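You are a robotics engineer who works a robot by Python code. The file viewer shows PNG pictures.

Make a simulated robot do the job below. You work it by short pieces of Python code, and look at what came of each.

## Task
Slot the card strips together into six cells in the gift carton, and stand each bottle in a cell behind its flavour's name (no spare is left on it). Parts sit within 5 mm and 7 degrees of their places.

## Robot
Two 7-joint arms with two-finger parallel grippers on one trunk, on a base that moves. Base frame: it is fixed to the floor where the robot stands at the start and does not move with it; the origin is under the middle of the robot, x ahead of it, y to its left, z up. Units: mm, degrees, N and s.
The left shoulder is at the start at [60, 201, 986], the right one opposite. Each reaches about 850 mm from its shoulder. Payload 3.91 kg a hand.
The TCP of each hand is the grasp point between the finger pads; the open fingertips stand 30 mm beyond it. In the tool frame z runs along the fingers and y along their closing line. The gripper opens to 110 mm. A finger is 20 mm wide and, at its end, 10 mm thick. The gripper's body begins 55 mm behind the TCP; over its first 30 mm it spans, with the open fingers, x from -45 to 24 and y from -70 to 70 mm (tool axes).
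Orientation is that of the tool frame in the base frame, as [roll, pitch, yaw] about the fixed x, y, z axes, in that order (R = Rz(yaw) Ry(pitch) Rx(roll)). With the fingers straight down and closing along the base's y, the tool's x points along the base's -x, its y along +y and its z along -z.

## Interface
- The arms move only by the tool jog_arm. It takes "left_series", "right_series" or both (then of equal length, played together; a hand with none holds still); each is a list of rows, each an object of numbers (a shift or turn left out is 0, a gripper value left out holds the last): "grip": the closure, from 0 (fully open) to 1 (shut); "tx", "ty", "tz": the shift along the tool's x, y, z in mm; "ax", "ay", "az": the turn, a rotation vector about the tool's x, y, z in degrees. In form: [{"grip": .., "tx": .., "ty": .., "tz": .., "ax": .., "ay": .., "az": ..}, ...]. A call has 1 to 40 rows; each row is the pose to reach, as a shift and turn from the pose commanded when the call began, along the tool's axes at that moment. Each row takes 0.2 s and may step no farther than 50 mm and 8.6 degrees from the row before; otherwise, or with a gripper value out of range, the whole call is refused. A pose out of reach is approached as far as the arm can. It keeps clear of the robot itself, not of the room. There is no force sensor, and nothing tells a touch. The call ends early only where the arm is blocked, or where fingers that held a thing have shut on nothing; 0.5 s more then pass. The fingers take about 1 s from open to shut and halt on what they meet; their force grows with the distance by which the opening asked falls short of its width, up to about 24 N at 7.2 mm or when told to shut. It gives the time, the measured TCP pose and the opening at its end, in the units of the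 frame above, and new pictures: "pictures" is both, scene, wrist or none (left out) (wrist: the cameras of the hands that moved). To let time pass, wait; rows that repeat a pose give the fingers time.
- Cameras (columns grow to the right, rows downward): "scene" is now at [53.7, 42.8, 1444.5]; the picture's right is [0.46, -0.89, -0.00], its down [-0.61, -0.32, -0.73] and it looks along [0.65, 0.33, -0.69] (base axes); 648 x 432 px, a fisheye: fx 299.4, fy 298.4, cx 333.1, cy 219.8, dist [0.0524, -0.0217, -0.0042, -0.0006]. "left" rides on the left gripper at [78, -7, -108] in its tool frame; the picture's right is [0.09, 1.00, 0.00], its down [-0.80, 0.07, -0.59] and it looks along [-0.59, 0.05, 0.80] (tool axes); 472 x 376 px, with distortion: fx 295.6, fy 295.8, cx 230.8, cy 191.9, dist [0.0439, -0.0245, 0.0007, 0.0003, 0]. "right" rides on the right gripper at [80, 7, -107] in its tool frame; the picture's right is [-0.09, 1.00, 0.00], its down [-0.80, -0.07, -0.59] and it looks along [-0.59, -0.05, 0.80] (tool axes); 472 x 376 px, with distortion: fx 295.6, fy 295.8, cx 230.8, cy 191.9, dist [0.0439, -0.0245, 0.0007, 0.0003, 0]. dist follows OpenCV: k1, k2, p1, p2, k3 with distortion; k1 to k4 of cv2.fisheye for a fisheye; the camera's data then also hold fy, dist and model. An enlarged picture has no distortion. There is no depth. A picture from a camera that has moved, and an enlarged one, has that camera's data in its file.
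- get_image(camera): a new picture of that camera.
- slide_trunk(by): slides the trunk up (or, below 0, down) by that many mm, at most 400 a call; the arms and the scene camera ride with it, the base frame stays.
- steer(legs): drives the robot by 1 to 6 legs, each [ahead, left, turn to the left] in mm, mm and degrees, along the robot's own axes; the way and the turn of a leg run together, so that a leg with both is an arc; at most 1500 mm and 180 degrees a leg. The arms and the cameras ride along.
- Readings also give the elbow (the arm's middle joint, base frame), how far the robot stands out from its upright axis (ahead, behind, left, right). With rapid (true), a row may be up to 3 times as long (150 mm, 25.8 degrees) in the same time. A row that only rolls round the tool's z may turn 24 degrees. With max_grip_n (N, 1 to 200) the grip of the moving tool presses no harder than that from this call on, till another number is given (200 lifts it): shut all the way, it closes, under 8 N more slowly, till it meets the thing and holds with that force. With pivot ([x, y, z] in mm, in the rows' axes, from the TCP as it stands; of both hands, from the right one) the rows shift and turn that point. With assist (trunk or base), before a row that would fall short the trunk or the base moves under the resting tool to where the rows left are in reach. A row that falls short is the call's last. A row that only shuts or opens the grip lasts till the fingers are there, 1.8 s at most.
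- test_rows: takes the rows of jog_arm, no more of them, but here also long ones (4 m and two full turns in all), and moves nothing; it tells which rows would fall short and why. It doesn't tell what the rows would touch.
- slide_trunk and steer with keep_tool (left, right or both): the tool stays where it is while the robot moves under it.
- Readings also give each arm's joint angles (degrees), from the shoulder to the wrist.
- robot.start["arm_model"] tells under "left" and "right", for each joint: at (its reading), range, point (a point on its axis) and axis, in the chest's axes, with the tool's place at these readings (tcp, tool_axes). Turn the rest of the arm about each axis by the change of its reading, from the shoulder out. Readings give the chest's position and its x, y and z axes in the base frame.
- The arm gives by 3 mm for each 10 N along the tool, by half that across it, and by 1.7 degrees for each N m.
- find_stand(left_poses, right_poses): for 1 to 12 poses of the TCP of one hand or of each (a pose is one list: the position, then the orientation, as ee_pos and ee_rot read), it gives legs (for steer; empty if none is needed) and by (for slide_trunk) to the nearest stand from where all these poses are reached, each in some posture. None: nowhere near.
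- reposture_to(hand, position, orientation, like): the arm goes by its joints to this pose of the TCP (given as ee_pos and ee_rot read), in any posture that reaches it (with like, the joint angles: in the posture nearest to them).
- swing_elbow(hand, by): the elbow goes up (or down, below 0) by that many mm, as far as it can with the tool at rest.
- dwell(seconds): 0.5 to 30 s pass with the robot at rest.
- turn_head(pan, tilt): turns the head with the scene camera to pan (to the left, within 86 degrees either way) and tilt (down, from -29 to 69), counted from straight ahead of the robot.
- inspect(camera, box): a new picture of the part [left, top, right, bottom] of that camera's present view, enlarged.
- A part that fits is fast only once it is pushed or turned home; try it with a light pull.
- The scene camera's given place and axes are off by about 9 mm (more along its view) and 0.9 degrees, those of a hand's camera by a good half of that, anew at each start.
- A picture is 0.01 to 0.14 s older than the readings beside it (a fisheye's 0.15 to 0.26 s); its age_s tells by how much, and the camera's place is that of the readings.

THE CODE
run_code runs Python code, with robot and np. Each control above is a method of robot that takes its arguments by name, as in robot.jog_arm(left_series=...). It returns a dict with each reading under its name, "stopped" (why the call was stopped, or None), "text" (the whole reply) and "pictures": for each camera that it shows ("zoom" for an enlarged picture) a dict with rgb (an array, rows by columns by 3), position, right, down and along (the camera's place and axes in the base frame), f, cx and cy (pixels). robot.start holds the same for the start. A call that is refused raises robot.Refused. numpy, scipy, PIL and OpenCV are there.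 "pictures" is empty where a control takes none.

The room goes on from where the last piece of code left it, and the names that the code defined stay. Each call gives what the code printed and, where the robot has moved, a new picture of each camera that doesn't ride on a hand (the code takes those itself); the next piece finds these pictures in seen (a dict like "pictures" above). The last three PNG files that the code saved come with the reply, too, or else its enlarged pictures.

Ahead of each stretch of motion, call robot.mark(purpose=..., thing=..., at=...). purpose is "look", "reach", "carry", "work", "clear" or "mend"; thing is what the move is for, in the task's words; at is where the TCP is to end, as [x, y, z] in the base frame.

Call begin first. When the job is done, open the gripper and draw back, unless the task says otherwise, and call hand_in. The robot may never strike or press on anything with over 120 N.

Request:
begin()

```text
The code runs in /workdir/runs/start0.
time: 0.0
left_ee_pos: [403.0, 269.1, 1232.9]
left_ee_rot: [-180.0, 0.1, 180.0]
left_width: 110.0
left_joint angles: [-22.2, 10.9, -9.4, 57.2, -19.7, 115.2, 4.9]
left_elbow: [117.0, 290.6, 1304.4]
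right_ee_pos: [370.1, -72.6, 1212.9]
right_ee_rot: [180.0, -0.2, 180.0]
right_width: 109.9
right_joint angles: [-37.5, 17.3, 5.3, 65.4, -17.3, 110.4, 38.5]
right_elbow: [138.0, -253.4, 1309.7]
trunk travel left (down, up): [-430.0, 160.0]
robot x, y, heading: [0.1, 1.6, 0.2]
stands out: [448.0, 287.0, 359.0, 334.0]
chest position: [1.2, -0.0, 985.3]
chest axes: [[1.0, 0.0, -0.0014], [0.0, 1.0, -0.0004], [0.0014, 0.0004, 1.0]]
head pan, tilt: [27.3, 43.3]
at 0 s; pictures: scene
```

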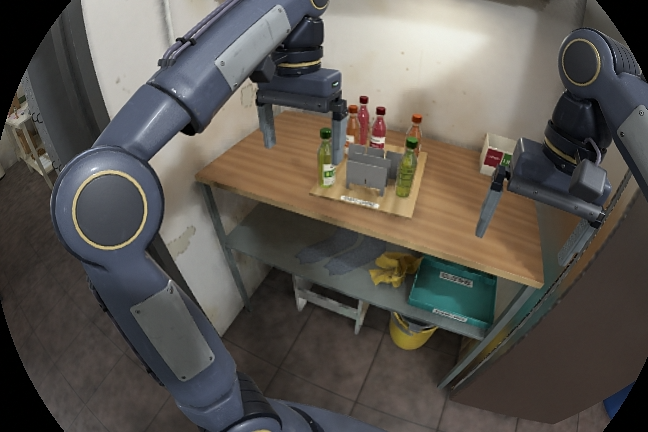

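```python
from PIL import Image
import cv2, json
print(robot.start.keys())
print(robot.start['text'])
print(json.dumps(robot.start['arm_model'],default=str)[:3000])
def save(p,name):
    Image.fromarray(p['rgb']).save(name)
r=robot.inspect(camera='scene',box=[300,85,444,225])
print(r['text']); print({k:v for k,v in r['pictures']['zoom'].items() if k!='rgb'}, r['pictures']['zoom']['rgb'].shape)
z0=r['pictures']['zoom'];save(z0,'a.png')
r=robot.inspect(camera='scene',box=[450,110,558,200])
z1=r['pictures']['zoom'];save(z1,'b.png')
l=robot.get_image(camera='left')['pictures']['left']; rr=robot.get_image(camera='right')['pictures']['right']
Image.fromarray(np.hstack([l['rgb'],rr['rgb']])).save('c.png')
```

```text
dict_keys(['stopped', 'text', 'time', 'left_ee_pos', 'left_ee_rot', 'left_width', 'left_joint angles', 'left_elbow', 'right_ee_pos', 'right_ee_rot', 'right_width', 'right_joint angles', 'right_elbow', 'trunk travel left (down, up)', 'robot x, y, heading', 'stands out', 'chest position', 'chest axes', 'head pan, tilt', 'pictures', 'arm_model'])
time: 0.0
left_ee_pos: [403.0, 269.1, 1232.9]
left_ee_rot: [-180.0, 0.1, 180.0]
left_width: 110.0
left_joint angles: [-22.2, 10.9, -9.4, 57.2, -19.7, 115.2, 4.9]
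left_elbow: [117.0, 290.6, 1304.4]
right_ee_pos: [370.1, -72.6, 1212.9]
right_ee_rot: [180.0, -0.2, 180.0]
right_width: 109.9
right_joint angles: [-37.5, 17.3, 5.3, 65.4, -17.3, 110.4, 38.5]
right_elbow: [138.0, -253.4, 1309.7]
trunk travel left (down, up): [-430.0, 160.0]
robot x, y, heading: [0.1, 1.6, 0.2]
stands out: [448.0, 287.0, 359.0, 334.0]
chest position: [1.2, -0.0, 985.3]
chest axes: [[1.0, 0.0, -0.0014], [0.0, 1.0, -0.0004], [0.0014, 0.0004, 1.0]]
head pan, tilt: [27.3, 43.3]
{"left": {"at": [-22.16, 10.95, -9.41, 57.24, -19.7, 115.17, 4.88], "range": [[-129.0, 129.0], [-84.0, 118.0], [-147.0, 147.0], [2.0, 152.0], [-164.0, 164.0], [-115.0, 115.0], [-172.0, 172.0]], "point": [[58.8, 145.9, -150.8], [58.6, 201.0, 0.4], [76.3, 228.3, 96.4], [117.6, 291.9, 320.5], [207.6, 284.2, 363.2], [398.7, 267.8, 453.8], [398.9, 267.8, 383.8]], "axis": [[-0.0013, 0.3425, 0.9395], [0.3776, 0.8701, -0.3167], [-0.1746, -0.269, -0.9472], [0.2238, 0.9259, -0.3042], [-0.9008, 0.0774, -0.4272], [0.0853, 0.9964, 0.0007], [-0.0022, -0.0005, 1.0]], "slides": [false, false, false, false, false, false, false], "tcp": [399.1, 267.9, 248.8], "tool_axes": [[-1.0, 0.0002, -0.0022], [0.0002, 1.0, 0.0005], [0.0022, 0.0005, -1.0]]}, "right": {"at": [-37.51, 17.32, 5.31, 65.39, -17.28, 110.44, 38.55], "range": [[-129.0, 129.0], [-84.0, 118.0], [-147.0, 147.0], [2.0, 152.0], [-164.0, 164.0], [-115.0, 115.0], [-172.0, 172.0]], "point": [[58.8, -146.5, -150.9], [58.6, -201.8, 0.2], [82.4, -217.8, 97.5], [138.0, -255.0, 324.4], [211.1, -196.7, 359.5], [366.5, -72.9, 433.9], [366.6, -72.8, 363.9]], "axis": [[0.0013, 0.3433, -0.9392], [-0.6093, 0.7451, 0.2715], [0.2349, -0.1574, 0.9592], [-0.6767, 0.6819, 0.2776], [0.7322, 0.5838, 0.3507], [-0.6233, 0.782, -0.0005], [0.0016, 0.0006, -1.0]], "slides":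 [false, false, false, false, false, false, false], "tcp": [366.8, -72.7, 228.9], "tool_axes": [[-1.0, -0.0002, -0.0016], [-0.0002, 1.0, 0.0006], [0.0016, 0.0006, -1.0]]}}
4.09 times; it has an f, cx and cy of its own
{'position': array([  53.7,   42.8, 1444.5]), 'right': array([ 4.591e-01, -8.884e-01, -3.000e-04]), 'down': array([-0.61  , -0.315 , -0.7272]), 'along': array([ 0.6459,  0.334 , -0.6865]), 'f': 1224.0, 'cx': 144.2, 'cy': 619.7, 'age_s': 0.228} (648, 648, 3)
at 0 s; pictures: a.png, b.png, c.png
```

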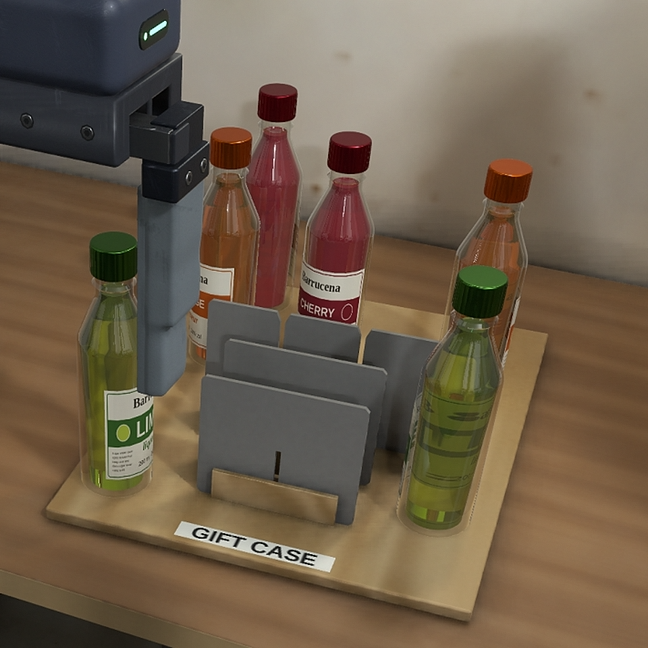

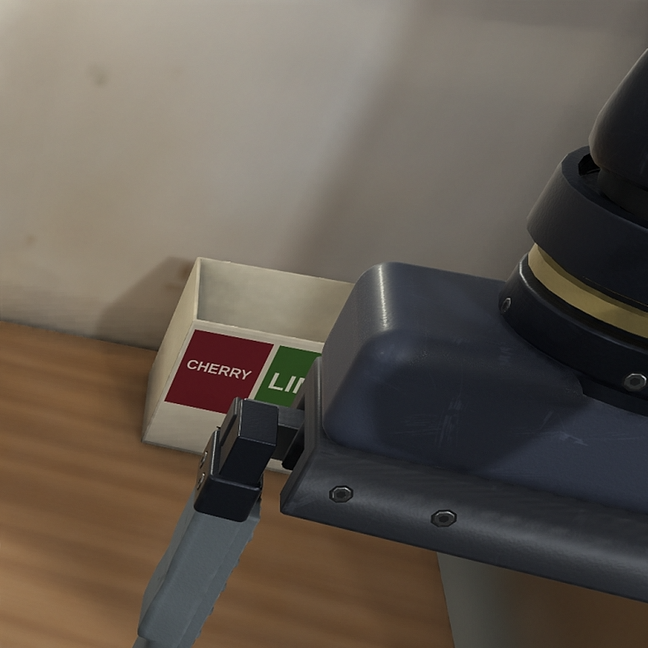

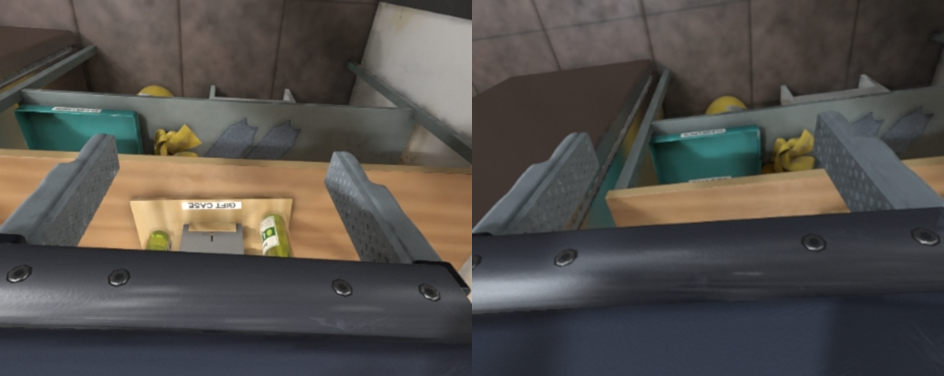

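```python
from scipy.spatial.transform import Rotation as Rot
np.set_printoptions(precision=1,suppress=True,linewidth=150)
def meta(p): return {k:v for k,v in p.items() if k!='rgb'}
s0=robot.start['pictures']['scene']
print(meta(s0)); print(meta(l))
def ray(p,u,v):
    f=p['f']; fy=p.get('fy',f)
    if 'dist' in p and p['dist'] is not None:
        K=np.array([[f,0,p['cx']],[0,fy,p['cy']],[0,0,1.]])
        pt=np.array([[[u,v]]],float)
        if 'fish' in str(p.get('model','')):
            x,y=cv2.fisheye.undistortPoints(pt,K,np.array(p['dist'],float))[0,0]
        else:
            x,y=cv2.undistortPoints(pt,K,np.array(p['dist'],float))[0,0]
    else:
        x=(u-p['cx'])/f; y=(v-p['cy'])/fy
    d=x*np.array(p['right'])+y*np.array(p['down'])+np.array(p['along'])
    return np.array(p['position'],float), d/np.linalg.norm(d)
def proj(p,X):
    X=np.atleast_2d(np.array(X,float))-np.array(p['position'])
    c=np.stack([X@np.array(p['right']),X@np.array(p['down']),X@np.array(p['along'])],1)
    f=p['f']; fy=p.get('fy',f)
    K=np.array([[f,0,p['cx']],[0,fy,p['cy']],[0,0,1.]])
    if 'dist' in p and p['dist'] is not None:
        if 'fish' in str(p.get('model','')):
            return cv2.fisheye.projectPoints(c[None],np.zeros(3),np.zeros(3),K,np.array(p['dist'],float))[0][0]
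        return cv2.projectPoints(c,np.zeros(3),np.zeros(3),K,np.array(p['dist'],float))[0][:,0]
    return np.stack([f*c[:,0]/c[:,2]+p['cx'],fy*c[:,1]/c[:,2]+p['cy']],1)
def onz(p,u,v,z):
    o,d=ray(p,u,v); return o+d*(z-o[2])/d[2]
def tri(*obs):
    A=np.zeros((3,3));b=np.zeros(3);rs=[]
    for p,u,v in obs:
        o,d=ray(p,u,v);M=np.eye(3)-np.outer(d,d);A+=M;b+=M@o;rs.append((o,M))
    X=np.linalg.solve(A,b)
    return X,[round(float(np.linalg.norm(M@(X-o))),1) for o,M in rs]
def zoom(cam,box,name=None):
    p=robot.inspect(camera=cam,box=[int(b) for b in box])['pictures']['zoom']
    if name: save(p,name)
    return p
zl=zoom('left',[120,140,304,290],'a.png'); print(meta(zl), zl['rgb'].shape)
zs=zoom('scene',[170,60,570,400],'b.png'); print(meta(zs))
zr=zoom('right',[110,120,350,260],'c.png')
```

```text
{'position': array([  53.7,   42.8, 1444.5]), 'right': array([ 0.5, -0.9, -0. ]), 'down': array([-0.6, -0.3, -0.7]), 'along': array([ 0.6,  0.3, -0.7]), 'f': 299.4, 'cx': 333.1, 'cy': 219.8, 'fy': 298.4, 'dist': array([ 0.1, -0. , -0. , -0. ]), 'model': 'fisheye', 'age_s': 0.228}
{'position': array([ 325.2,  260.2, 1340.5]), 'right': array([-0.1,  1. , -0. ]), 'down': array([0.8, 0.1, 0.6]), 'along': array([ 0.6,  0.1, -0.8]), 'f': 295.6, 'cx': 230.8, 'cy': 191.9, 'fy': 295.8, 'dist': array([ 0., -0.,  0.,  0.,  0.]), 'model': 'radial', 'age_s': 0.049}
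{'position': array([ 325.2,  260.2, 1340.5]), 'right': array([-0.1,  1. , -0. ]), 'down': array([0.8, 0.1, 0.6]), 'along': array([ 0.6,  0.1, -0.8]), 'f': 745.2, 'cx': 282.8, 'cy': 130.4, 'age_s': 0.049} (376, 472, 3)
{'position': array([  53.7,   42.8, 1444.5]), 'right': array([ 0.5, -0.9, -0. ]), 'down': array([-0.6, -0.3, -0.7]), 'along': array([ 0.6,  0.3, -0.7]), 'f': 351.8, 'cx': 239.8, 'cy': 300.7, 'age_s': 0.228}
at 0 s; pictures: a.png, b.png, c.png
```

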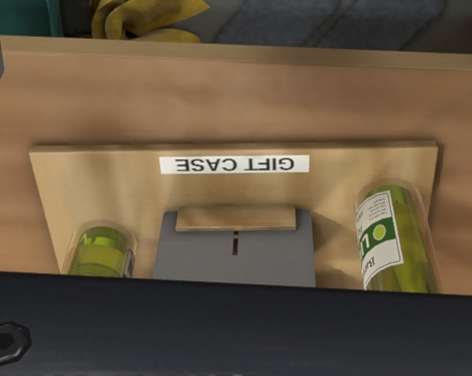

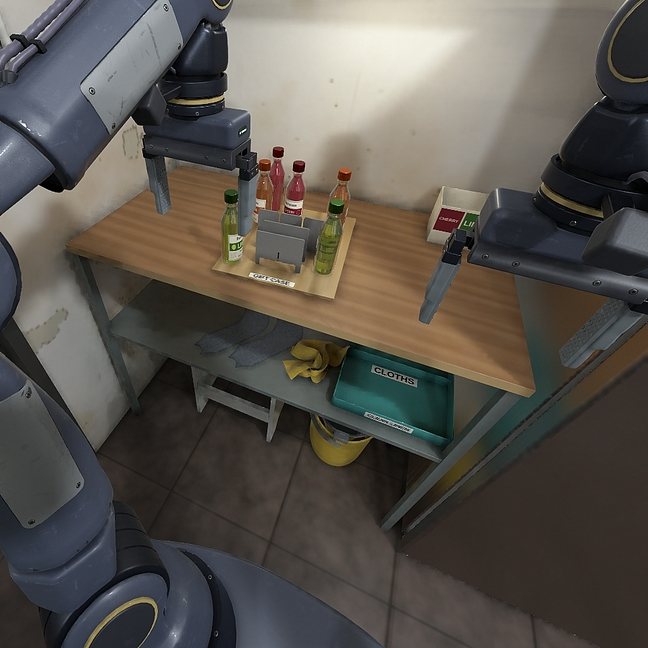

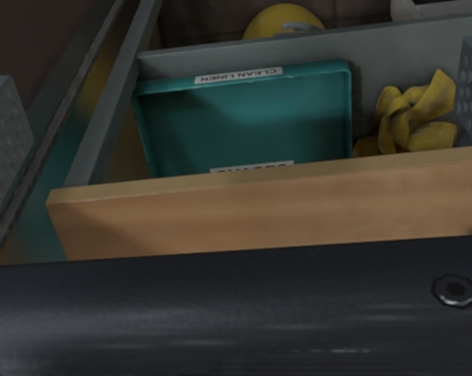

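```python
print('tray FL',tri((z0,47,511),(zl,438,147)))
print('tray FR',tri((z0,472,613),(zl,29,152)))
print('label',tri((z0,175,534),(zl,309,155)),tri((z0,332,572),(zl,159,156)),tri((z0,181,521),(zl,308,172)),tri((z0,335,557),(zl,162,173)))
print('table corner',tri((zs,534,391),(zr,46,206)))
print('slot top',tri((z0,278,451),(zl,235,255)))
for z in (800,820,840):
  print(z,[onz(zs,*uv,z) for uv in [(66,245),(534,391),(165,163),(430,212)]], onz(z1,141,441,z))
```

```text
tray FL (array([630.9, 406.1, 915.4]), [11.9, 11.9])
tray FR (array([655.3, 114.7, 923.8]), [9.1, 9.1])
label (array([638.3, 312.2, 925.7]), [10.7, 10.7]) (array([649.8, 206. , 925.3]), [9.2, 9.2]) (array([649.3, 312.7, 929.7]), [11.4, 11.4]) (array([661.4, 208.6, 928.9]), [9.6, 9.6])
table corner (array([ 607.6, -270.3,  890.4]), [2.2, 2.2])
slot top (array([684.6, 263.6, 981.2]), [9.5, 9.5])
800 [array([635.5, 971.1, 800. ]), array([ 698.1, -318.6,  800. ]), array([1316.2, 1079.3,  800. ]), array([1395.6,  -42.9,  800. ])] [1189.1  -50.7  800. ]
820 [array([617.5, 942.3, 820. ]), array([ 678.1, -307.4,  820. ]), array([1277. , 1047.1,  820. ]), array([1353.9,  -40.2,  820. ])] [1153.9  -47.8  820. ]
840 [array([599.4, 913.5, 840. ]), array([ 658.1, -296.2,  840. ]), array([1237.8, 1015. ,  840. ]), array([1312.3,  -37.5,  840. ])] [1118.6  -44.9  840. ]
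at 0 s; pictures: none, as the robot has not moved
```

```python
za=zoom('scene',[340,135,410,205],'a.png'); print(meta(za))
zb=zoom('scene',[335,90,430,165],'b.png'); print(meta(zb))
zc=zoom('scene',[440,0,648,432],'c.png'); print(meta(zc))
```

```text
{'position': array([  53.7,   42.8, 1444.5]), 'right': array([ 0.5, -0.9, -0. ]), 'down': array([-0.6, -0.3, -0.7]), 'along': array([ 0.6,  0.3, -0.7]), 'f': 2417.3, 'cx': -28.2, 'cy': 742.3, 'age_s': 0.228}
{'position': array([  53.7,   42.8, 1444.5]), 'right': array([ 0.5, -0.9, -0. ]), 'down': array([-0.6, -0.3, -0.7]), 'along': array([ 0.6,  0.3, -0.7]), 'f': 1864.3, 'cx': -11.8, 'cy': 940.2, 'age_s': 0.228}
{'position': array([  53.7,   42.8, 1444.5]), 'right': array([ 0.5, -0.9, -0. ]), 'down': array([-0.6, -0.3, -0.7]), 'along': array([ 0.6,  0.3, -0.7]), 'f': 151.1, 'cx': 323.8, 'cy': 323.8, 'age_s': 0.228}
at 0 s; pictures: a.png, b.png, c.png
```

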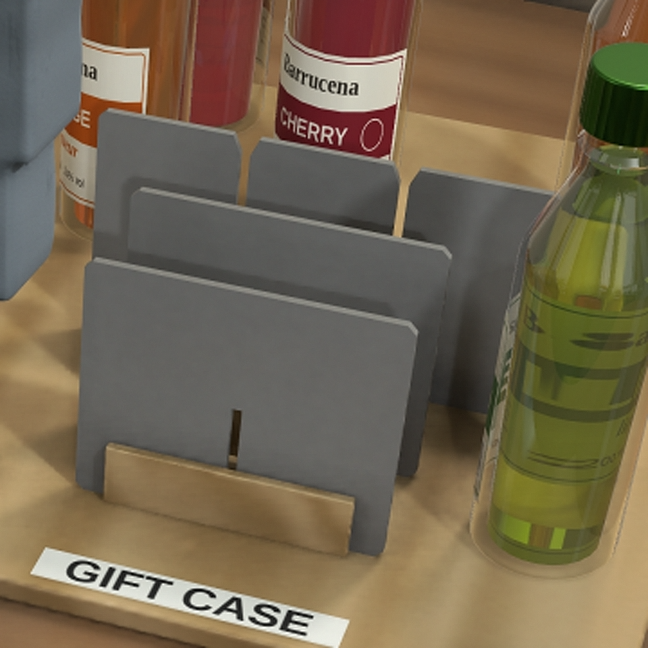

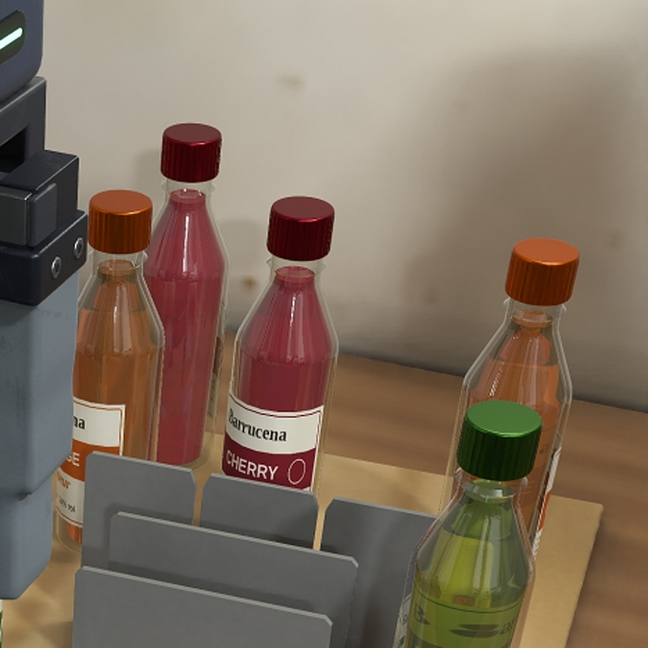

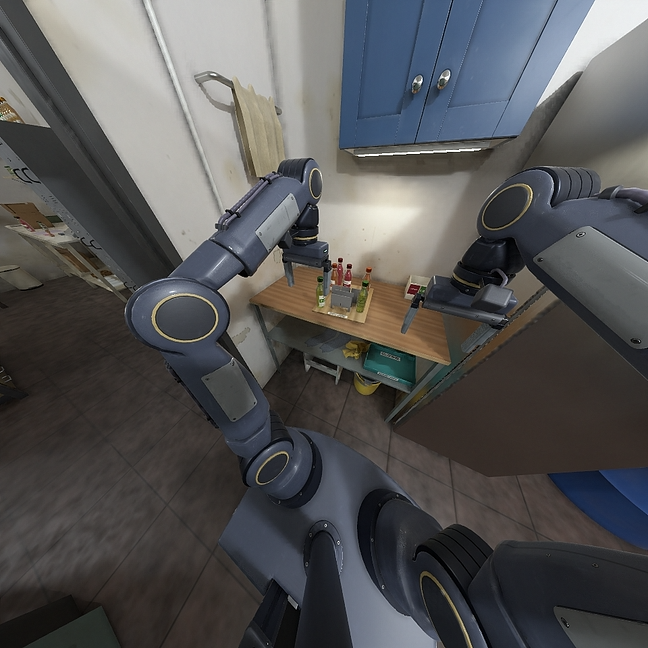

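```python
def onx(p,u,v,x):
    o,d=ray(p,u,v); return o+d*(x-o[0])/d[0]
def ony(p,u,v,y):
    o,d=ray(p,u,v); return o+d*(y-o[1])/d[1]
print('fridge floor',onz(zc,393,428,0),onz(zc,488,476,0),onz(zs,400,550,0))
print('table legs floor',onz(zs,387,530,0),onz(zs,136,412,0))
for z in (880,900,915):
  print(z,[onz(zs,*uv,z) for uv in [(66,245),(534,391),(165,163),(430,212)]], onz(z1,141,441,z))
print('cupb back',onx(zc,357,158,1150),onx(zc,480,152,1150))
for x in (800,850,900): print('cupb front',onx(zc,339,148,x),onx(zc,518,137,x))
zd=zoom('scene',[300,0,648,200],'a.png'); print(meta(zd))
print(robot.find_stand(left_poses=[[900,350,1100,180,0,180],[700,260,1050,180,0,180],[1050,-120,1100,180,0,180]]))
print(robot.find_stand(right_poses=[[900,350,1100,180,0,180],[700,260,1050,180,0,180],[1050,-120,1100,180,0,180]]))
```

```text
fridge floor [ 583.2 -309.9    0. ] [ 593.5 -922.7    0. ] [ 561.7 -310.3    0. ]
table legs floor [ 601.8 -259.7    0. ] [554.1 825.3   0. ]
880 [array([563.3, 855.9, 880. ]), array([ 618.1, -273.8,  880. ]), array([1159.5,  950.7,  880. ]), array([1229. ,  -32.2,  880. ])] [1048.2  -39.1  880. ]
900 [array([545.3, 827.1, 900. ]), array([ 598.1, -262.5,  900. ]), array([1120.3,  918.5,  900. ]), array([1187.4,  -29.6,  900. ])] [1012.9  -36.2  900. ]
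915 [array([531.7, 805.5, 915. ]), array([ 583.1, -254.1,  915. ]), array([1090.9,  894.4,  915. ]), array([1156.1,  -27.6,  915. ])] [986.5 -34.  915. ]
cupb back [1150.   417.8 1530.7] [1150.   -93.9 1529.1]
cupb front [ 800.   368.2 1529.4] [ 800.  -114.1 1524.1]
cupb front [ 850.   390.  1535.1] [ 850.  -124.6 1529.4]
cupb front [ 900.   411.7 1540.8] [ 900.  -135.1 1534.7]
{'position': array([  53.7,   42.8, 1444.5]), 'right': array([ 0.5, -0.9, -0. ]), 'down': array([-0.6, -0.3, -0.7]), 'along': array([ 0.6,  0.3, -0.7]), 'f': 284.6, 'cx': 37.6, 'cy': 610.1, 'age_s': 0.228}
{'stopped': None, 'text': 'legs: [[375.0, 0.0, 0.0], [0.0, 0.0, -60.0]]\nby: 0.0', 'legs': [[375.0, 0.0, 0.0], [0.0, 0.0, -60.0]], 'by': 0.0, 'pictures': {}}
{'stopped': None, 'text': 'legs: [[375.0, 150.0, 0.0], [0.0, 0.0, 60.0]]\nby: 0.0', 'legs': [[375.0, 150.0, 0.0], [0.0, 0.0, 60.0]], 'by': 0.0, 'pictures': {}}
at 0 s; pictures: scene, a.png
```

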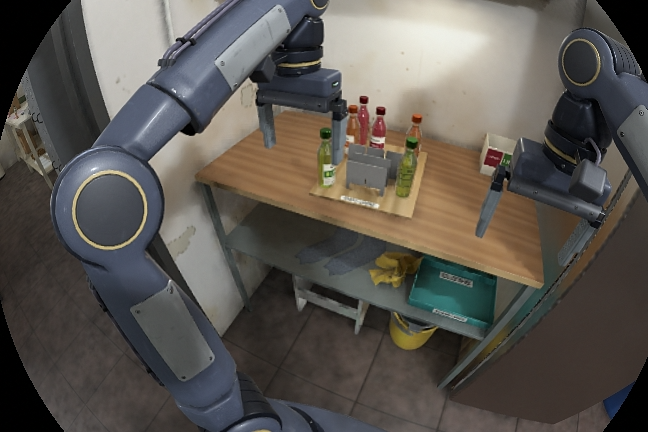

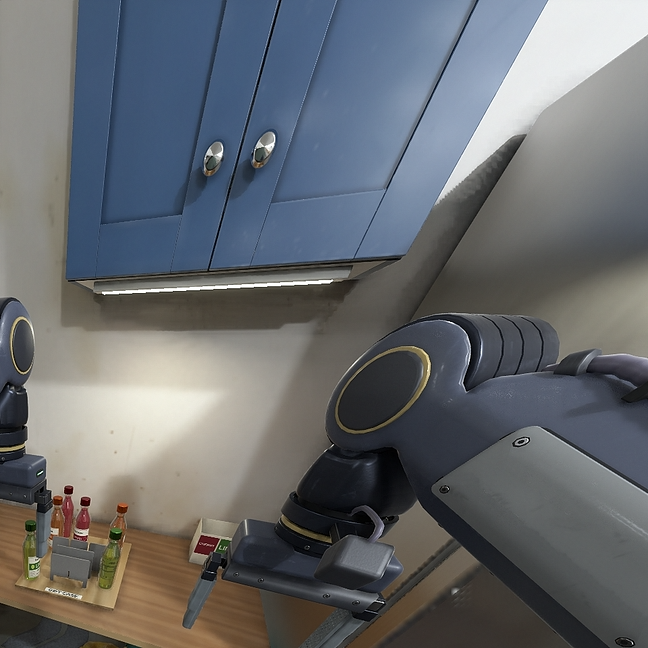

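```python
for P in ([[1050,-120,1050,180,0,180]],[[1100,-120,1050,180,0,180]],[[1200,-120,1050,180,0,180]],[[1000,-120,1050,180,0,180]],[[1060,-120,1020,180,0,90]],[[1060,-120,1020,180,0,-90]]):
    print(P, robot.find_stand(left_poses=P)['text'].replace('\n',' '),'|',robot.find_stand(right_poses=P)['text'].replace('\n',' '))
for uv in [(290,427),(330,437),(370,465),(400,490)]:
    print(uv,onz(zc,*uv,0),onz(zc,*uv,300),onz(zc,*uv,900))
ze=zoom('scene',[200,300,500,432],'a.png')
zf1=zoom('scene',[465,170,545,250],'b.png')
zf2=zoom('scene',[250,85,350,175],'c.png')
```

```text
[[1050, -120, 1050, 180, 0, 180]] legs: [[375.0, 0.0, 0.0], [0.0, 0.0, -60.0]] by: 0.0 | legs: [[375.0, 0.0, 0.0], [0.0, 0.0, 60.0]] by: 0.0
[[1100, -120, 1050, 180, 0, 180]] legs: [[375.0, 0.0, 0.0], [0.0, 0.0, -60.0]] by: 0.0 | legs: [[375.0, 0.0, 0.0], [0.0, 0.0, 60.0]] by: 0.0
[[1200, -120, 1050, 180, 0, 180]] legs: None by: None | legs: None by: None
[[1000, -120, 1050, 180, 0, 180]] legs: [[375.0, 0.0, 0.0], [0.0, 0.0, -60.0]] by: 0.0 | legs: [[375.0, 0.0, 0.0], [0.0, 0.0, 60.0]] by: 0.0
[[1060, -120, 1020, 180, 0, 90]] legs: [[375.0, 0.0, 0.0], [0.0, 0.0, -60.0]] by: 0.0 | legs: [[375.0, 0.0, 0.0], [0.0, 0.0, 60.0]] by: 0.0
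[[1060, -120, 1020, 180, 0, -90]] legs: [[375.0, 0.0, 0.0], [0.0, 0.0, -60.0]] by: 0.0 | legs: [[375.0, 0.0, 0.0], [0.0, 0.0, 60.0]] by: 0.0
(290, 427) [208.2 430.6   0. ] [176.1 350.  300. ] [112. 189. 900.]
(330, 437) [297.4 115.    0. ] [246.8 100.  300. ] [145.6  70.  900. ]
(370, 465) [ 282.3 -202.5    0. ] [ 234.9 -151.6  300. ] [139.9 -49.7 900. ]
(400, 490) [ 254.3 -404.7    0. ] [ 212.7 -311.7  300. ] [ 129.3 -125.9  900. ]
at 0 s; pictures: scene, a.png, b.png, c.png
```

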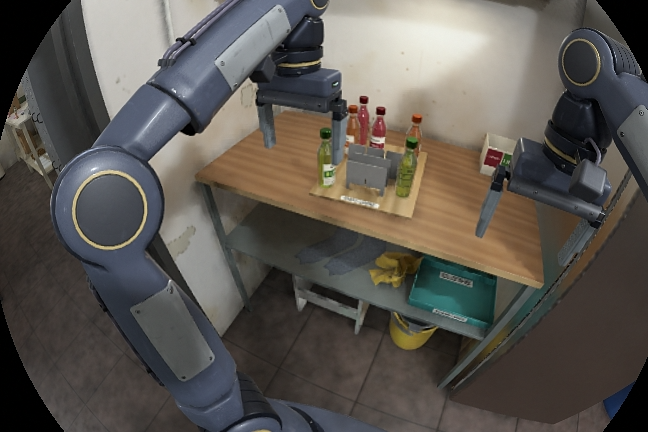

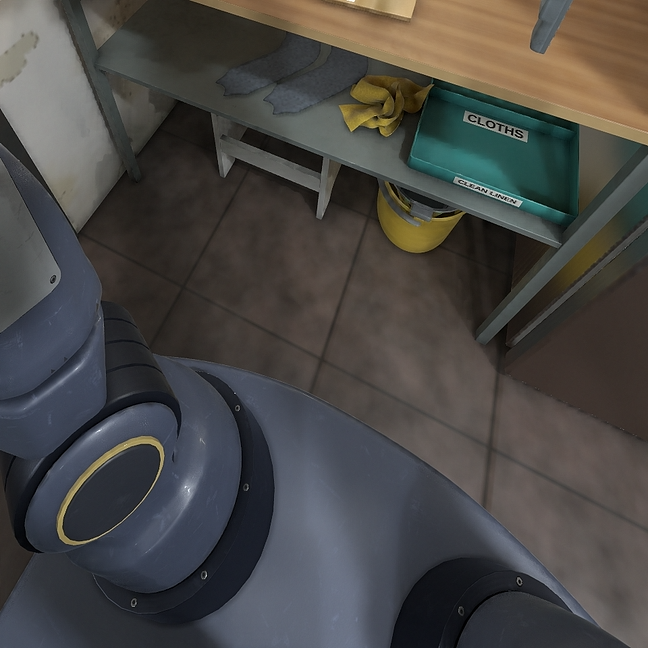

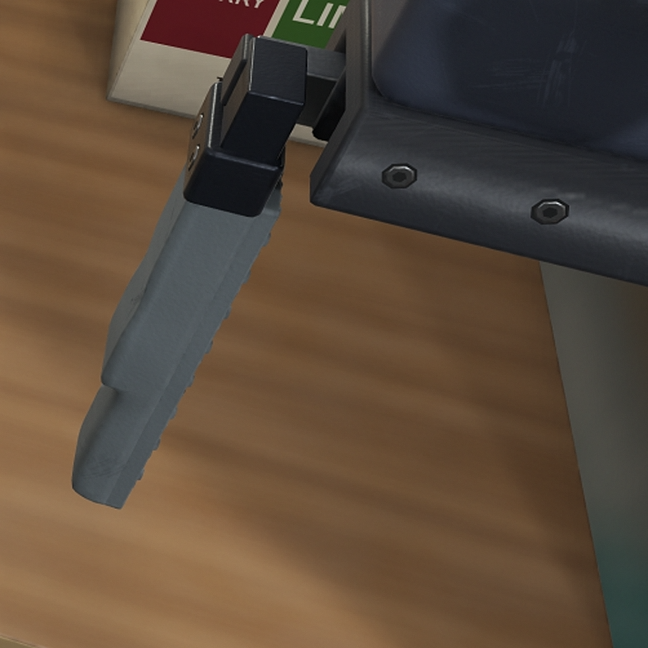

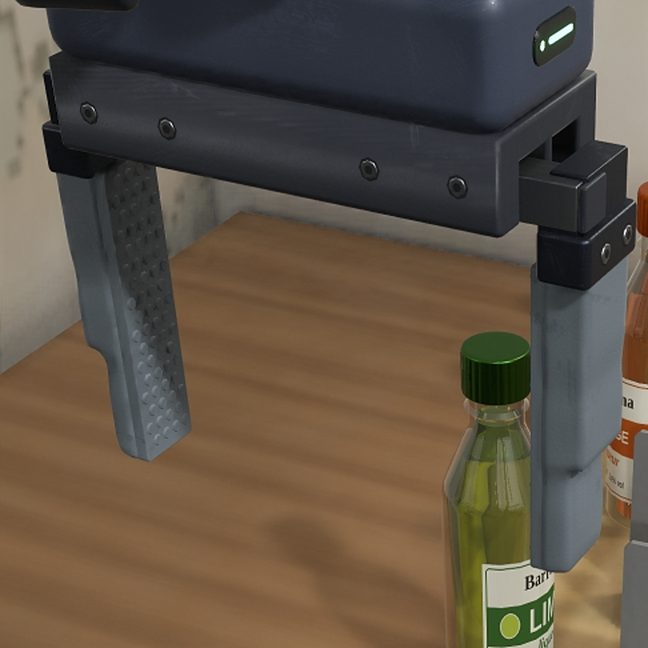

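```python
for P in ([[-1000,0,1050,180,0,180]],[[-1300,0,1050,180,0,180]],[[0,-1400,1050,180,0,180]],[[900,200,1050,180,0,180]],[[950,200,1050,180,0,180]],[[1000,200,1050,180,0,180]],[[1030,200,1050,180,0,180]],[[1060,200,1050,180,0,180]],[[1100,200,1050,180,0,180]],[[1150,200,1050,180,0,180]],[[1150,-120,1050,180,0,180]]):
    print(P, robot.find_stand(left_poses=P)['text'].replace('\n',' '),'|',robot.find_stand(right_poses=P)['text'].replace('\n',' '))
AM=robot.start['arm_model']
def fk(hand,q,allp=False):
    m=AM[hand]; R=np.eye(3); t=np.zeros(3); pts=[]
    for i in range(7):
        a=np.array(m['axis'][i]);a/=np.linalg.norm(a); p=np.array(m['point'][i])
        pts.append(R@p+t)
        Ri=Rot.from_rotvec(a*np.radians(q[i]-m['at'][i])).as_matrix()
        t=R@(p-Ri@p)+t; R=R@Ri
    P=R@np.array(m['tcp'])+t; Rt=R@np.array(m['tool_axes']).T
    return (P,Rt,pts) if allp else (P,Rt)
def RM(rpy): return Rot.from_euler('xyz',rpy,degrees=True).as_matrix()
S=robot.start
for h,z in (('left',zf2),('right',zf1)):
    R=RM(S[h+'_ee_rot']);P=np.array(S[h+'_ee_pos'])
    for sy in (1,-1):
        print(h,sy,proj(z,[P+R@np.array([sx*10,sy*55,30]) for sx in (1,-1)]).ravel())
```

```text
[[-1000, 0, 1050, 180, 0, 180]] legs: [[-375.0, -75.0, 0.0], [0.0, 0.0, 60.0]] by: 100.0 | legs: [[-375.0, 75.0, 0.0], [0.0, 0.0, -60.0]] by: 100.0
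[[-1300, 0, 1050, 180, 0, 180]] legs: [[-1050.0, -375.0, 0.0]] by: 0.0 | legs: [[-1125.0, -150.0, 0.0]] by: 0.0
[[0, -1400, 1050, 180, 0, 180]] legs: [[75.0, -1200.0, 0.0]] by: 0.0 | legs: [[-75.0, -750.0, 0.0]] by: 0.0
[[900, 200, 1050, 180, 0, 180]] legs: [[375.0, 0.0, 0.0]] by: 100.0 | legs: [[375.0, 300.0, 0.0]] by: 100.0
[[950, 200, 1050, 180, 0, 180]] legs: [[375.0, 0.0, 0.0], [0.0, 0.0, -30.0]] by: 0.0 | legs: [[375.0, 225.0, 0.0], [0.0, 0.0, 30.0]] by: 0.0
[[1000, 200, 1050, 180, 0, 180]] legs: [[375.0, 75.0, 0.0], [0.0, 0.0, -60.0]] by: 0.0 | legs: [[375.0, 150.0, 0.0], [0.0, 0.0, 60.0]] by: 0.0
[[1030, 200, 1050, 180, 0, 180]] legs: [[375.0, 150.0, 0.0], [0.0, 0.0, -60.0]] by: 0.0 | legs: [[375.0, 225.0, 0.0], [0.0, 0.0, 60.0]] by: 0.0
[[1060, 200, 1050, 180, 0, 180]] legs: [[375.0, 150.0, 0.0], [0.0, 0.0, -60.0]] by: 0.0 | legs: [[375.0, 225.0, 0.0], [0.0, 0.0, 60.0]] by: 0.0
[[1100, 200, 1050, 180, 0, 180]] legs: [[375.0, 150.0, 0.0], [0.0, 0.0, -60.0]] by: 0.0 | legs: [[375.0, 225.0, 0.0], [0.0, 0.0, 60.0]] by: 0.0
[[1150, 200, 1050, 180, 0, 180]] legs: None by: None | legs: None by: None
[[1150, -120, 1050, 180, 0, 180]] legs: None by: None | legs: None by: None
left 1 [189.1 451.2 231.7 418.4]
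left -1 [555.5 554.2 591.2 515.9]
right 1 [133.6 501.  143.6 440.4]
right -1 [770.1 700.9 756.4 625.7]
at 0 s; pictures: scene
```

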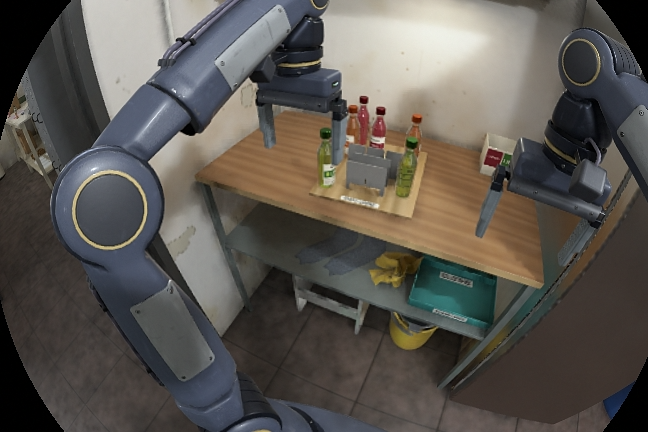

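```python
def grid(ims,n,name):
    ims=[i['rgb'] if isinstance(i,dict) else i for i in ims]
    while len(ims)%n: ims.append(np.zeros_like(ims[0]))
    Image.fromarray(np.vstack([np.hstack(ims[i:i+n]) for i in range(0,len(ims),n)])).save(name)
rf1=zoom('right',[60,115,150,187]); rf2=zoom('right',[320,95,410,167])
lf1=zoom('left',[60,115,150,187]); lf2=zoom('left',[305,135,395,207])
grid([rf1,rf2,lf1,lf2],2,'a.png')
def up(p,k=2): return cv2.resize(p['rgb'] if isinstance(p,dict) else p,None,fx=k,fy=k,interpolation=cv2.INTER_CUBIC)
Image.fromarray(up(rr)).save('b.png');Image.fromarray(up(l)).save('c.png')
for h,zz in (('right',(rf1,rf2)),('left',(lf1,lf2))):
    R=RM(S[h+'_ee_rot']);P=np.array(S[h+'_ee_pos'])
    for sy,z in zip((-1,1),zz):
        print(h,sy,proj(z,[P+R@np.array([sx*10,sy*55,30]) for sx in (1,-1)]).ravel(),z['f'])
    Rc=np.stack([z['right'],z['down'],z['along']],1)
    with np.printoptions(precision=4): print(R.T@(z['position']-P),R.T@Rc)
print(S['right_ee_pos'],S['right_ee_rot'])
```

```text
right -1 [334.2 181.8 389.9 346.1] 1554.9
right 1 [ 96.8 197.1  72.5 373.7] 1554.9
[  79.7776    7.1    -108.0222] [[-0.0871 -0.8002 -0.5933]
 [ 0.9962 -0.0698 -0.0522]
 [ 0.0003 -0.5956  0.8032]]
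left -1 [349.7  82.7 372.6 261.9] 1554.9
left 1 [197.7  68.5 140.  235. ] 1553.2
[  77.6121   -8.9    -107.7356] [[ 0.0875 -0.8028 -0.5896]
 [ 0.9961  0.0708  0.0513]
 [ 0.0005 -0.5919  0.806 ]]
[370.1, -72.6, 1212.9] [180.0, -0.2, 180.0]
at 0 s; pictures: a.png, b.png, c.png
```

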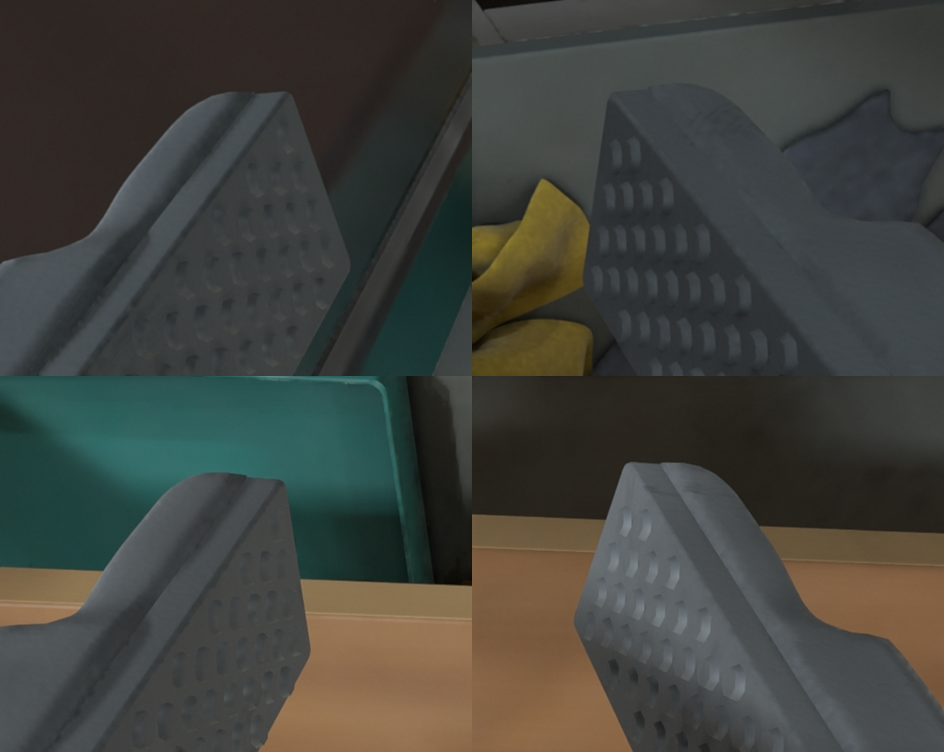

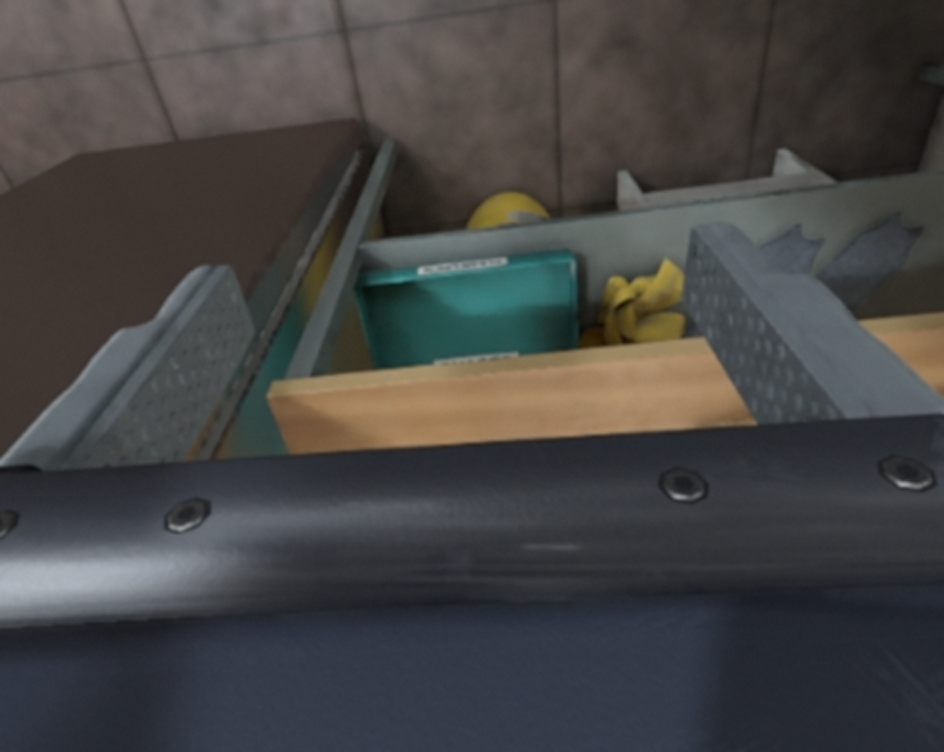

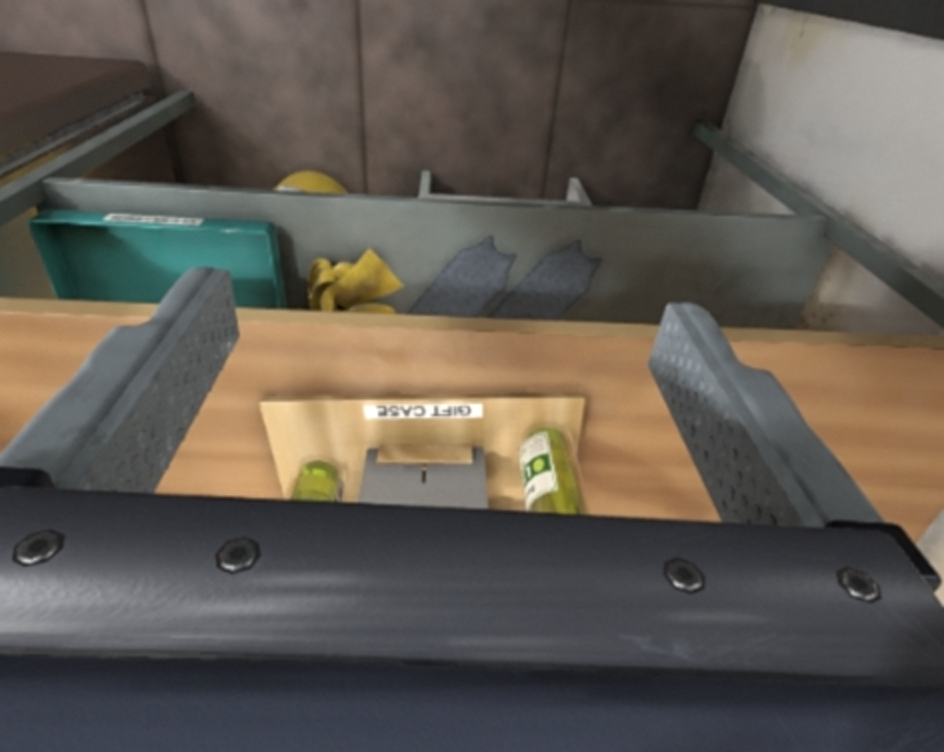

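```python
from scipy.optimize import least_squares
CAL={c:np.zeros(6) for c in ('scene','left','right')}
def tag(p,cam): p['cam']=cam; return p
for p in (z0,z1,zs,za,zb,zc,zd,ze,zf1,zf2,s0): tag(p,'scene')
for p in (l,zl,lf1,lf2): tag(p,'left')
for p in (rr,zr,rf1,rf2): tag(p,'right')
def orth(M):
    U,_,Vt=np.linalg.svd(M); return U@Vt
def corr(p,cal=None):
    c=(cal or CAL)[p['cam']]
    Rc=orth(np.stack([p['right'],p['down'],p['along']],1))
    q=dict(p); q['position']=np.array(p['position'])+Rc@c[:3]
    R2=Rc@Rot.from_rotvec(np.radians(c[3:])).as_matrix()
    q['right'],q['down'],q['along']=R2.T
    return q
def bearing(p,u,v):
    q=dict(p);q['right'],q['down'],q['along']=np.eye(3); return ray(q,u,v)[1]
def h2(u,v,k=2): return ((u+.5)/k-.5,(v+.5)/k-.5)
TP={h:(np.array(S[h+'_ee_pos']),RM(S[h+'_ee_rot'])) for h in ('left','right')}
toolobs=[(rf1,288,92,'right','n',-1),(rf1,351,268,'right','f',-1),(rf2,139,93,'right','n',1),(rf2,111,281,'right','f',1),
(lf1,283,103,'left','n',-1),(lf1,311,276,'left','f',-1),(lf2,153,87,'left','n',1),(lf2,102,245,'left','f',1),
(zf2,149,461,'left','n',1),(zf2,191,432,'left','f',1),(zf1,121,509,'right','n',1),
(zf2,89,112,'left','b',1),(zf2,166.5,128,'left','a',1),(zf2,370,169,'left','a',-1),(zf2,457,187,'left','b',-1),(zf1,399,176,'right','b',1),(zf1,549.5,212,'right','a',1),
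(l,*h2(38,547),'left','b',-1),(l,*h2(237.5,554.5),'left','a',-1),(l,*h2(684,575),'left','a',1),(l,*h2(858,584),'left','b',1),
(rr,*h2(187,515),'right','a',-1),(rr,*h2(683.5,485),'right','a',1),(rr,*h2(906,473.5),'right','b',1)]
stat={'FL':[(z0,47,511),(zl,438,147)],'FR':[(z0,472,613),(zl,29,152)],
'l1':[(z0,175,534),(zl,309,155)],'l2':[(z0,332,572),(zl,159,156)],'l3':[(z0,181,521),(zl,308,172)],'l4':[(z0,335,557),(zl,162,173)],
'tc':[(zs,534,391),(zr,46,206)],'slot':[(z0,278,451),(zl,235,255)],
'tile':[(ze,497,453),(rr,*h2(146,61))],'tile2':[(ze,322,360),(rr,*h2(346,31))],
'shelfR':[(ze,558,246),(rr,*h2(360,246)),(l,*h2(44,181))],
'sock1':[(ze,216,82),(rr,*h2(899,214)),(l,*h2(579,241))],'sock2':[(ze,264,99),(rr,*h2(799,224)),(l,*h2(491,236))]}
names=list(stat); X0=np.array([tri(*stat[n])[0] for n in names])
def unpack(x):
    cal={c:x[6*i:6*i+6] for i,c in enumerate(('scene','left','right'))}
    g=x[18:25]; dp={'left':x[25:28],'right':x[28:31]}
    return cal,g,dp,x[31:].reshape(-1,3)
g0=np.array([10,55,30,24,30,52,-65.]); gs=np.array([.7,.7,.7,5,10,10,10])
def tpt(g,k,s):
    return np.array({'n':[g[0],s*g[1],g[2]],'f':[-g[0],s*g[1],g[2]],'a':[g[3],s*g[4],g[6]],'b':[g[3],s*g[5],g[6]]}[k])
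def rese(p,u,v,X,cal):
    q=corr(p,cal); b=bearing(p,u,v); d=X-q['position']; c=np.array([d@q['right'],d@q['down'],d@q['along']]); c/=np.linalg.norm(c)
    return (c-b)/np.hypot(1.0/p['f'],0.0008)
def res(x):
    cal,g,dp,X=unpack(x); r=[]
    for p,u,v,h,k,s in toolobs: r+=list(rese(p,u,v,TP[h][0]+dp[h]+TP[h][1]@tpt(g,k,s),cal))
    for n,Xi in zip(names,X):
        for p,u,v in stat[n]: r+=list(rese(p,u,v,Xi,cal))
        if 'tile' in n: r.append(Xi[2]/2)
    r+=list(cal['scene']/[5,5,7,.55,.55,.55])+list(cal['left']/[3,3,4,.3,.3,.3])+list(cal['right']/[3,3,4,.3,.3,.3])+list((g-g0)/gs)+list(dp['left']/1)+list(dp['right']/1)
    return np.array(r)
x0=np.r_[np.zeros(18),g0,np.zeros(6),X0.ravel()]
sol=least_squares(res,x0,loss='soft_l1')
cal,g,dp,X=unpack(sol.x)
np.set_printoptions(precision=2)
print(cal,g,dp); print(dict(zip(names,X))); print(np.abs(sol.fun).max(),np.std(sol.fun)); print(np.sqrt(np.diag(np.linalg.inv(sol.jac.T@sol.jac)))[:37])
CAL.update({k:v.copy() for k,v in cal.items()})
```

```text
{'scene': array([-0.69, -2.01,  8.09,  0.25,  1.1 ,  0.03]), 'left': array([ 2.63, -2.67, -0.12, -0.16,  0.68,  0.3 ]), 'right': array([ 1.22,  9.32,  6.01,  0.05, -0.3 ,  0.17])} [  9.72  56.28  29.9   23.81  25.27  45.9  -65.22] {'left': array([-0.24, -0.49, -0.97]), 'right': array([-0.06,  0.06,  2.15])}
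{'FL': array([660.27, 417.77, 889.73]), 'FR': array([680.55, 110.89, 902.06]), 'l1': array([668.58, 318.98, 899.17]), 'l2': array([677.57, 206.56, 901.26]), 'l3': array([683.06, 320.26, 900.74]), 'l4': array([691.48, 209.26, 903.52]), 'tc': array([ 613.29, -273.19,  896.  ]), 'slot': array([725.12, 268.52, 951.24]), 'tile': array([ 413.28, -342.74,   -0.09]), 'tile2': array([415.67,  47.11,  -0.24]), 'shelfR': array([ 618.27, -243.37,  550.32]), 'sock1': array([626.1 , 458.5 , 588.67]), 'sock2': array([624.19, 338.47, 599.72])}
74.7443400461774 7.453471306464518
[1.65 2.13 2.18 0.24 0.16 0.2  1.14 1.28 1.67 0.22 0.11 0.08 1.01 1.35 2.07 0.22 0.14 0.09 0.1  0.43 0.7  0.69 0.22 0.32 1.16 0.96 1.11 1.43 0.95
 0.95 1.77 6.1  3.5  7.25 4.34 1.61 4.78]
at 0 s; pictures: none, as the robot has not moved
```

```python
for p,u,v,h,k,s in toolobs: print(p['cam'],h,k,s,round(np.linalg.norm(rese(p,u,v,TP[h][0]+dp[h]+TP[h][1]@tpt(g,k,s),cal)),1),end='; ')
print()
for n,Xi in zip(names,X): print(n,[round(np.linalg.norm(rese(p,u,v,Xi,cal)),1) for p,u,v in stat[n]])
```

```text
right right n -1 0.7; right right f -1 1.0; right right n 1 1.3; right right f 1 0.6; left left n -1 0.4; left left f -1 0.4; left left n 1 0.9; left left f 1 0.6; scene left n 1 0.7; scene left f 1 2.3; scene right n 1 3.4; scene left b 1 0.6; scene left a 1 0.4; scene left a -1 0.7; scene left b -1 1.0; scene right b 1 0.8; scene right a 1 0.3; left left b -1 0.3; left left a -1 0.2; left left a 1 0.1; left left b 1 0.4; right right a -1 1.1; right right a 1 1.4; right right b 1 0.9; 
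FL [np.float64(0.3), np.float64(0.3)]
FR [np.float64(0.4), np.float64(0.4)]
l1 [np.float64(0.2), np.float64(0.2)]
l2 [np.float64(0.8), np.float64(0.8)]
l3 [np.float64(0.8), np.float64(0.7)]
l4 [np.float64(0.2), np.float64(0.2)]
tc [np.float64(1.1), np.float64(0.4)]
slot [np.float64(0.5), np.float64(0.4)]
tile [np.float64(1.5), np.float64(69.5)]
tile2 [np.float64(10.8), np.float64(75.1)]
shelfR [np.float64(0.8), np.float64(1.6), np.float64(1.0)]
sock1 [np.float64(8.1), np.float64(2.0), np.float64(0.8)]
sock2 [np.float64(8.5), np.float64(3.9), np.float64(0.6)]
at 0 s; pictures: none, as the robot has not moved
```

```python
stat['tile']=[(ze,497,453),(rr,*h2(346,31))]; del stat['tile2']
stat['sock1']=stat['sock1'][1:];stat['sock2']=stat['sock2'][1:]
names=list(stat); X0=np.array([tri(*[(corr(p),u,v) for p,u,v in stat[n]])[0] for n in names])
def res2(x):
    X=dict(zip(names,unpack(x)[3]))
    return np.r_[res(x),[(X[n][2]-X['l1'][2])/.5 for n in ('FL','FR','l2','l3','l4')]]
sol=least_squares(res2,np.r_[sol.x[:31],X0.ravel()],loss='soft_l1')
cal,g,dp,X=unpack(sol.x)
print(cal,g,dp); print(dict(zip(names,X))); print(np.abs(sol.fun).max(),np.std(sol.fun))
CAL.update({k:v.copy() for k,v in cal.items()})
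zt=X[names.index('l1')][2]; ztab=zt-8
print('table',[onz(corr(zs),*uv,ztab) for uv in [(66,245),(534,391),(165,163),(430,212)]])
c1=corr(z1); B=onz(c1,141,441,ztab); print('carton FL bottom',B)
def vert(p,u,v,xy):
    o,d=ray(p,u,v); t=np.dot(np.array(xy[:2])-o[:2],d[:2])/np.dot(d[:2],d[:2]); return o+t*d
T=vert(c1,188,318,B); print('top',T, 'back-left',onz(c1,197,257,T[2]),'front edge',onz(c1,322,343,T[2]),'back edge',onz(c1,354,283,T[2]))
print('label',onx(c1,195,329,B[0]),onx(c1,275,344,B[0]+3),onx(c1,281,345,B[0]+3))
ca=corr(za); A=onz(ca,78,489,zt);Bb=onz(ca,383,556,zt);print('strip bottom',A,Bb); T=vert(ca,86,262,A);print(T)
print([onz(ca,*uv,T[2]) for uv in [(93,259),(410,322),(142,189),(445,247),(106,111),(236,131),(261,139),(395,167),(414,169)]])
c0=corr(z0)
A=onz(c0,437,512,zt); print('bottle',A,vert(c0,481,278,A)); H=vert(c0,481,278,A)[2]
for uv in [(113,243),(231,135),(278,90),(350,139),(510,168),(481,278)]: print(onz(c0,*uv,H))
```

```text
{'scene': array([-0.45,  0.3 ,  8.51,  0.6 ,  0.91,  0.44]), 'left': array([ 2.9 , -1.82, -0.38, -0.07,  0.7 ,  0.3 ]), 'right': array([ 1.48,  8.03,  8.46,  0.07, -0.51,  0.1 ])} [  9.66  56.08  29.92  23.32  25.31  46.02 -64.57] {'left': array([-0.25, -0.15,  0.19]), 'right': array([-0.03, -0.24, -0.03])}
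{'FL': array([646.56, 411.73, 907.21]), 'FR': array([675.7 , 113.1 , 907.24]), 'l1': array([662.21, 318.45, 907.28]), 'l2': array([672.45, 207.76, 907.27]), 'l3': array([677.92, 320.12, 907.32]), 'l4': array([688.22, 210.53, 907.33]), 'tc': array([ 619.48, -278.33,  885.42]), 'slot': array([719.28, 268.75, 957.14]), 'tile': array([ 411.64, -321.5 ,    0.04]), 'shelfR': array([ 616.22, -239.51,  551.77]), 'sock1': array([635.72, 463.96, 560.44]), 'sock2': array([638.13, 341.33, 559.97])}
2.963112990526007 0.5629012633656555
table [array([570.37, 822.7 , 899.28]), array([ 605.5 , -269.15,  899.28]), array([1161.26,  915.45,  899.28]), array([1214.65,  -46.82,  899.28])]
carton FL bottom [1033.75  -50.21  899.28]
top [1034.1   -46.57 1008.75] back-left [1152.78  -45.85 1008.75] front edge [1037.21 -138.43 1008.75] back edge [1158.68 -162.   1008.75]
label [1033.75  -54.18 1001.53] [1036.75 -109.9  1001.11] [1036.75 -113.92 1001.27]
strip bottom [714.35 324.64 907.28] [727.08 211.93 907.28]
[ 714.11  325.2  1002.64]
[array([ 716.93,  323.87, 1002.64]), array([ 728.43,  215.18, 1002.64]), array([ 767.16,  327.53, 1002.64]), array([ 778.31,  219.61, 1002.64]), array([ 813.14,  361.95, 1002.64]), array([ 820.94,  313.36, 1002.64]), array([ 819.55,  303.02, 1002.64]), array([ 822.35,  252.75, 1002.64]), array([ 824.07,  246.2 , 1002.64])]
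bottle [768.53 163.43 907.28] [ 768.01  166.48 1086.13]
[ 708.16  387.99 1086.13]
[ 905.06  391.52 1086.13]
[1007.35  394.91 1086.13]
[ 938.15  310.14 1086.13]
[ 939.79  191.44 1086.13]
[ 768.01  166.48 1086.13]
at 0 s; pictures: none, as the robot has not moved
```

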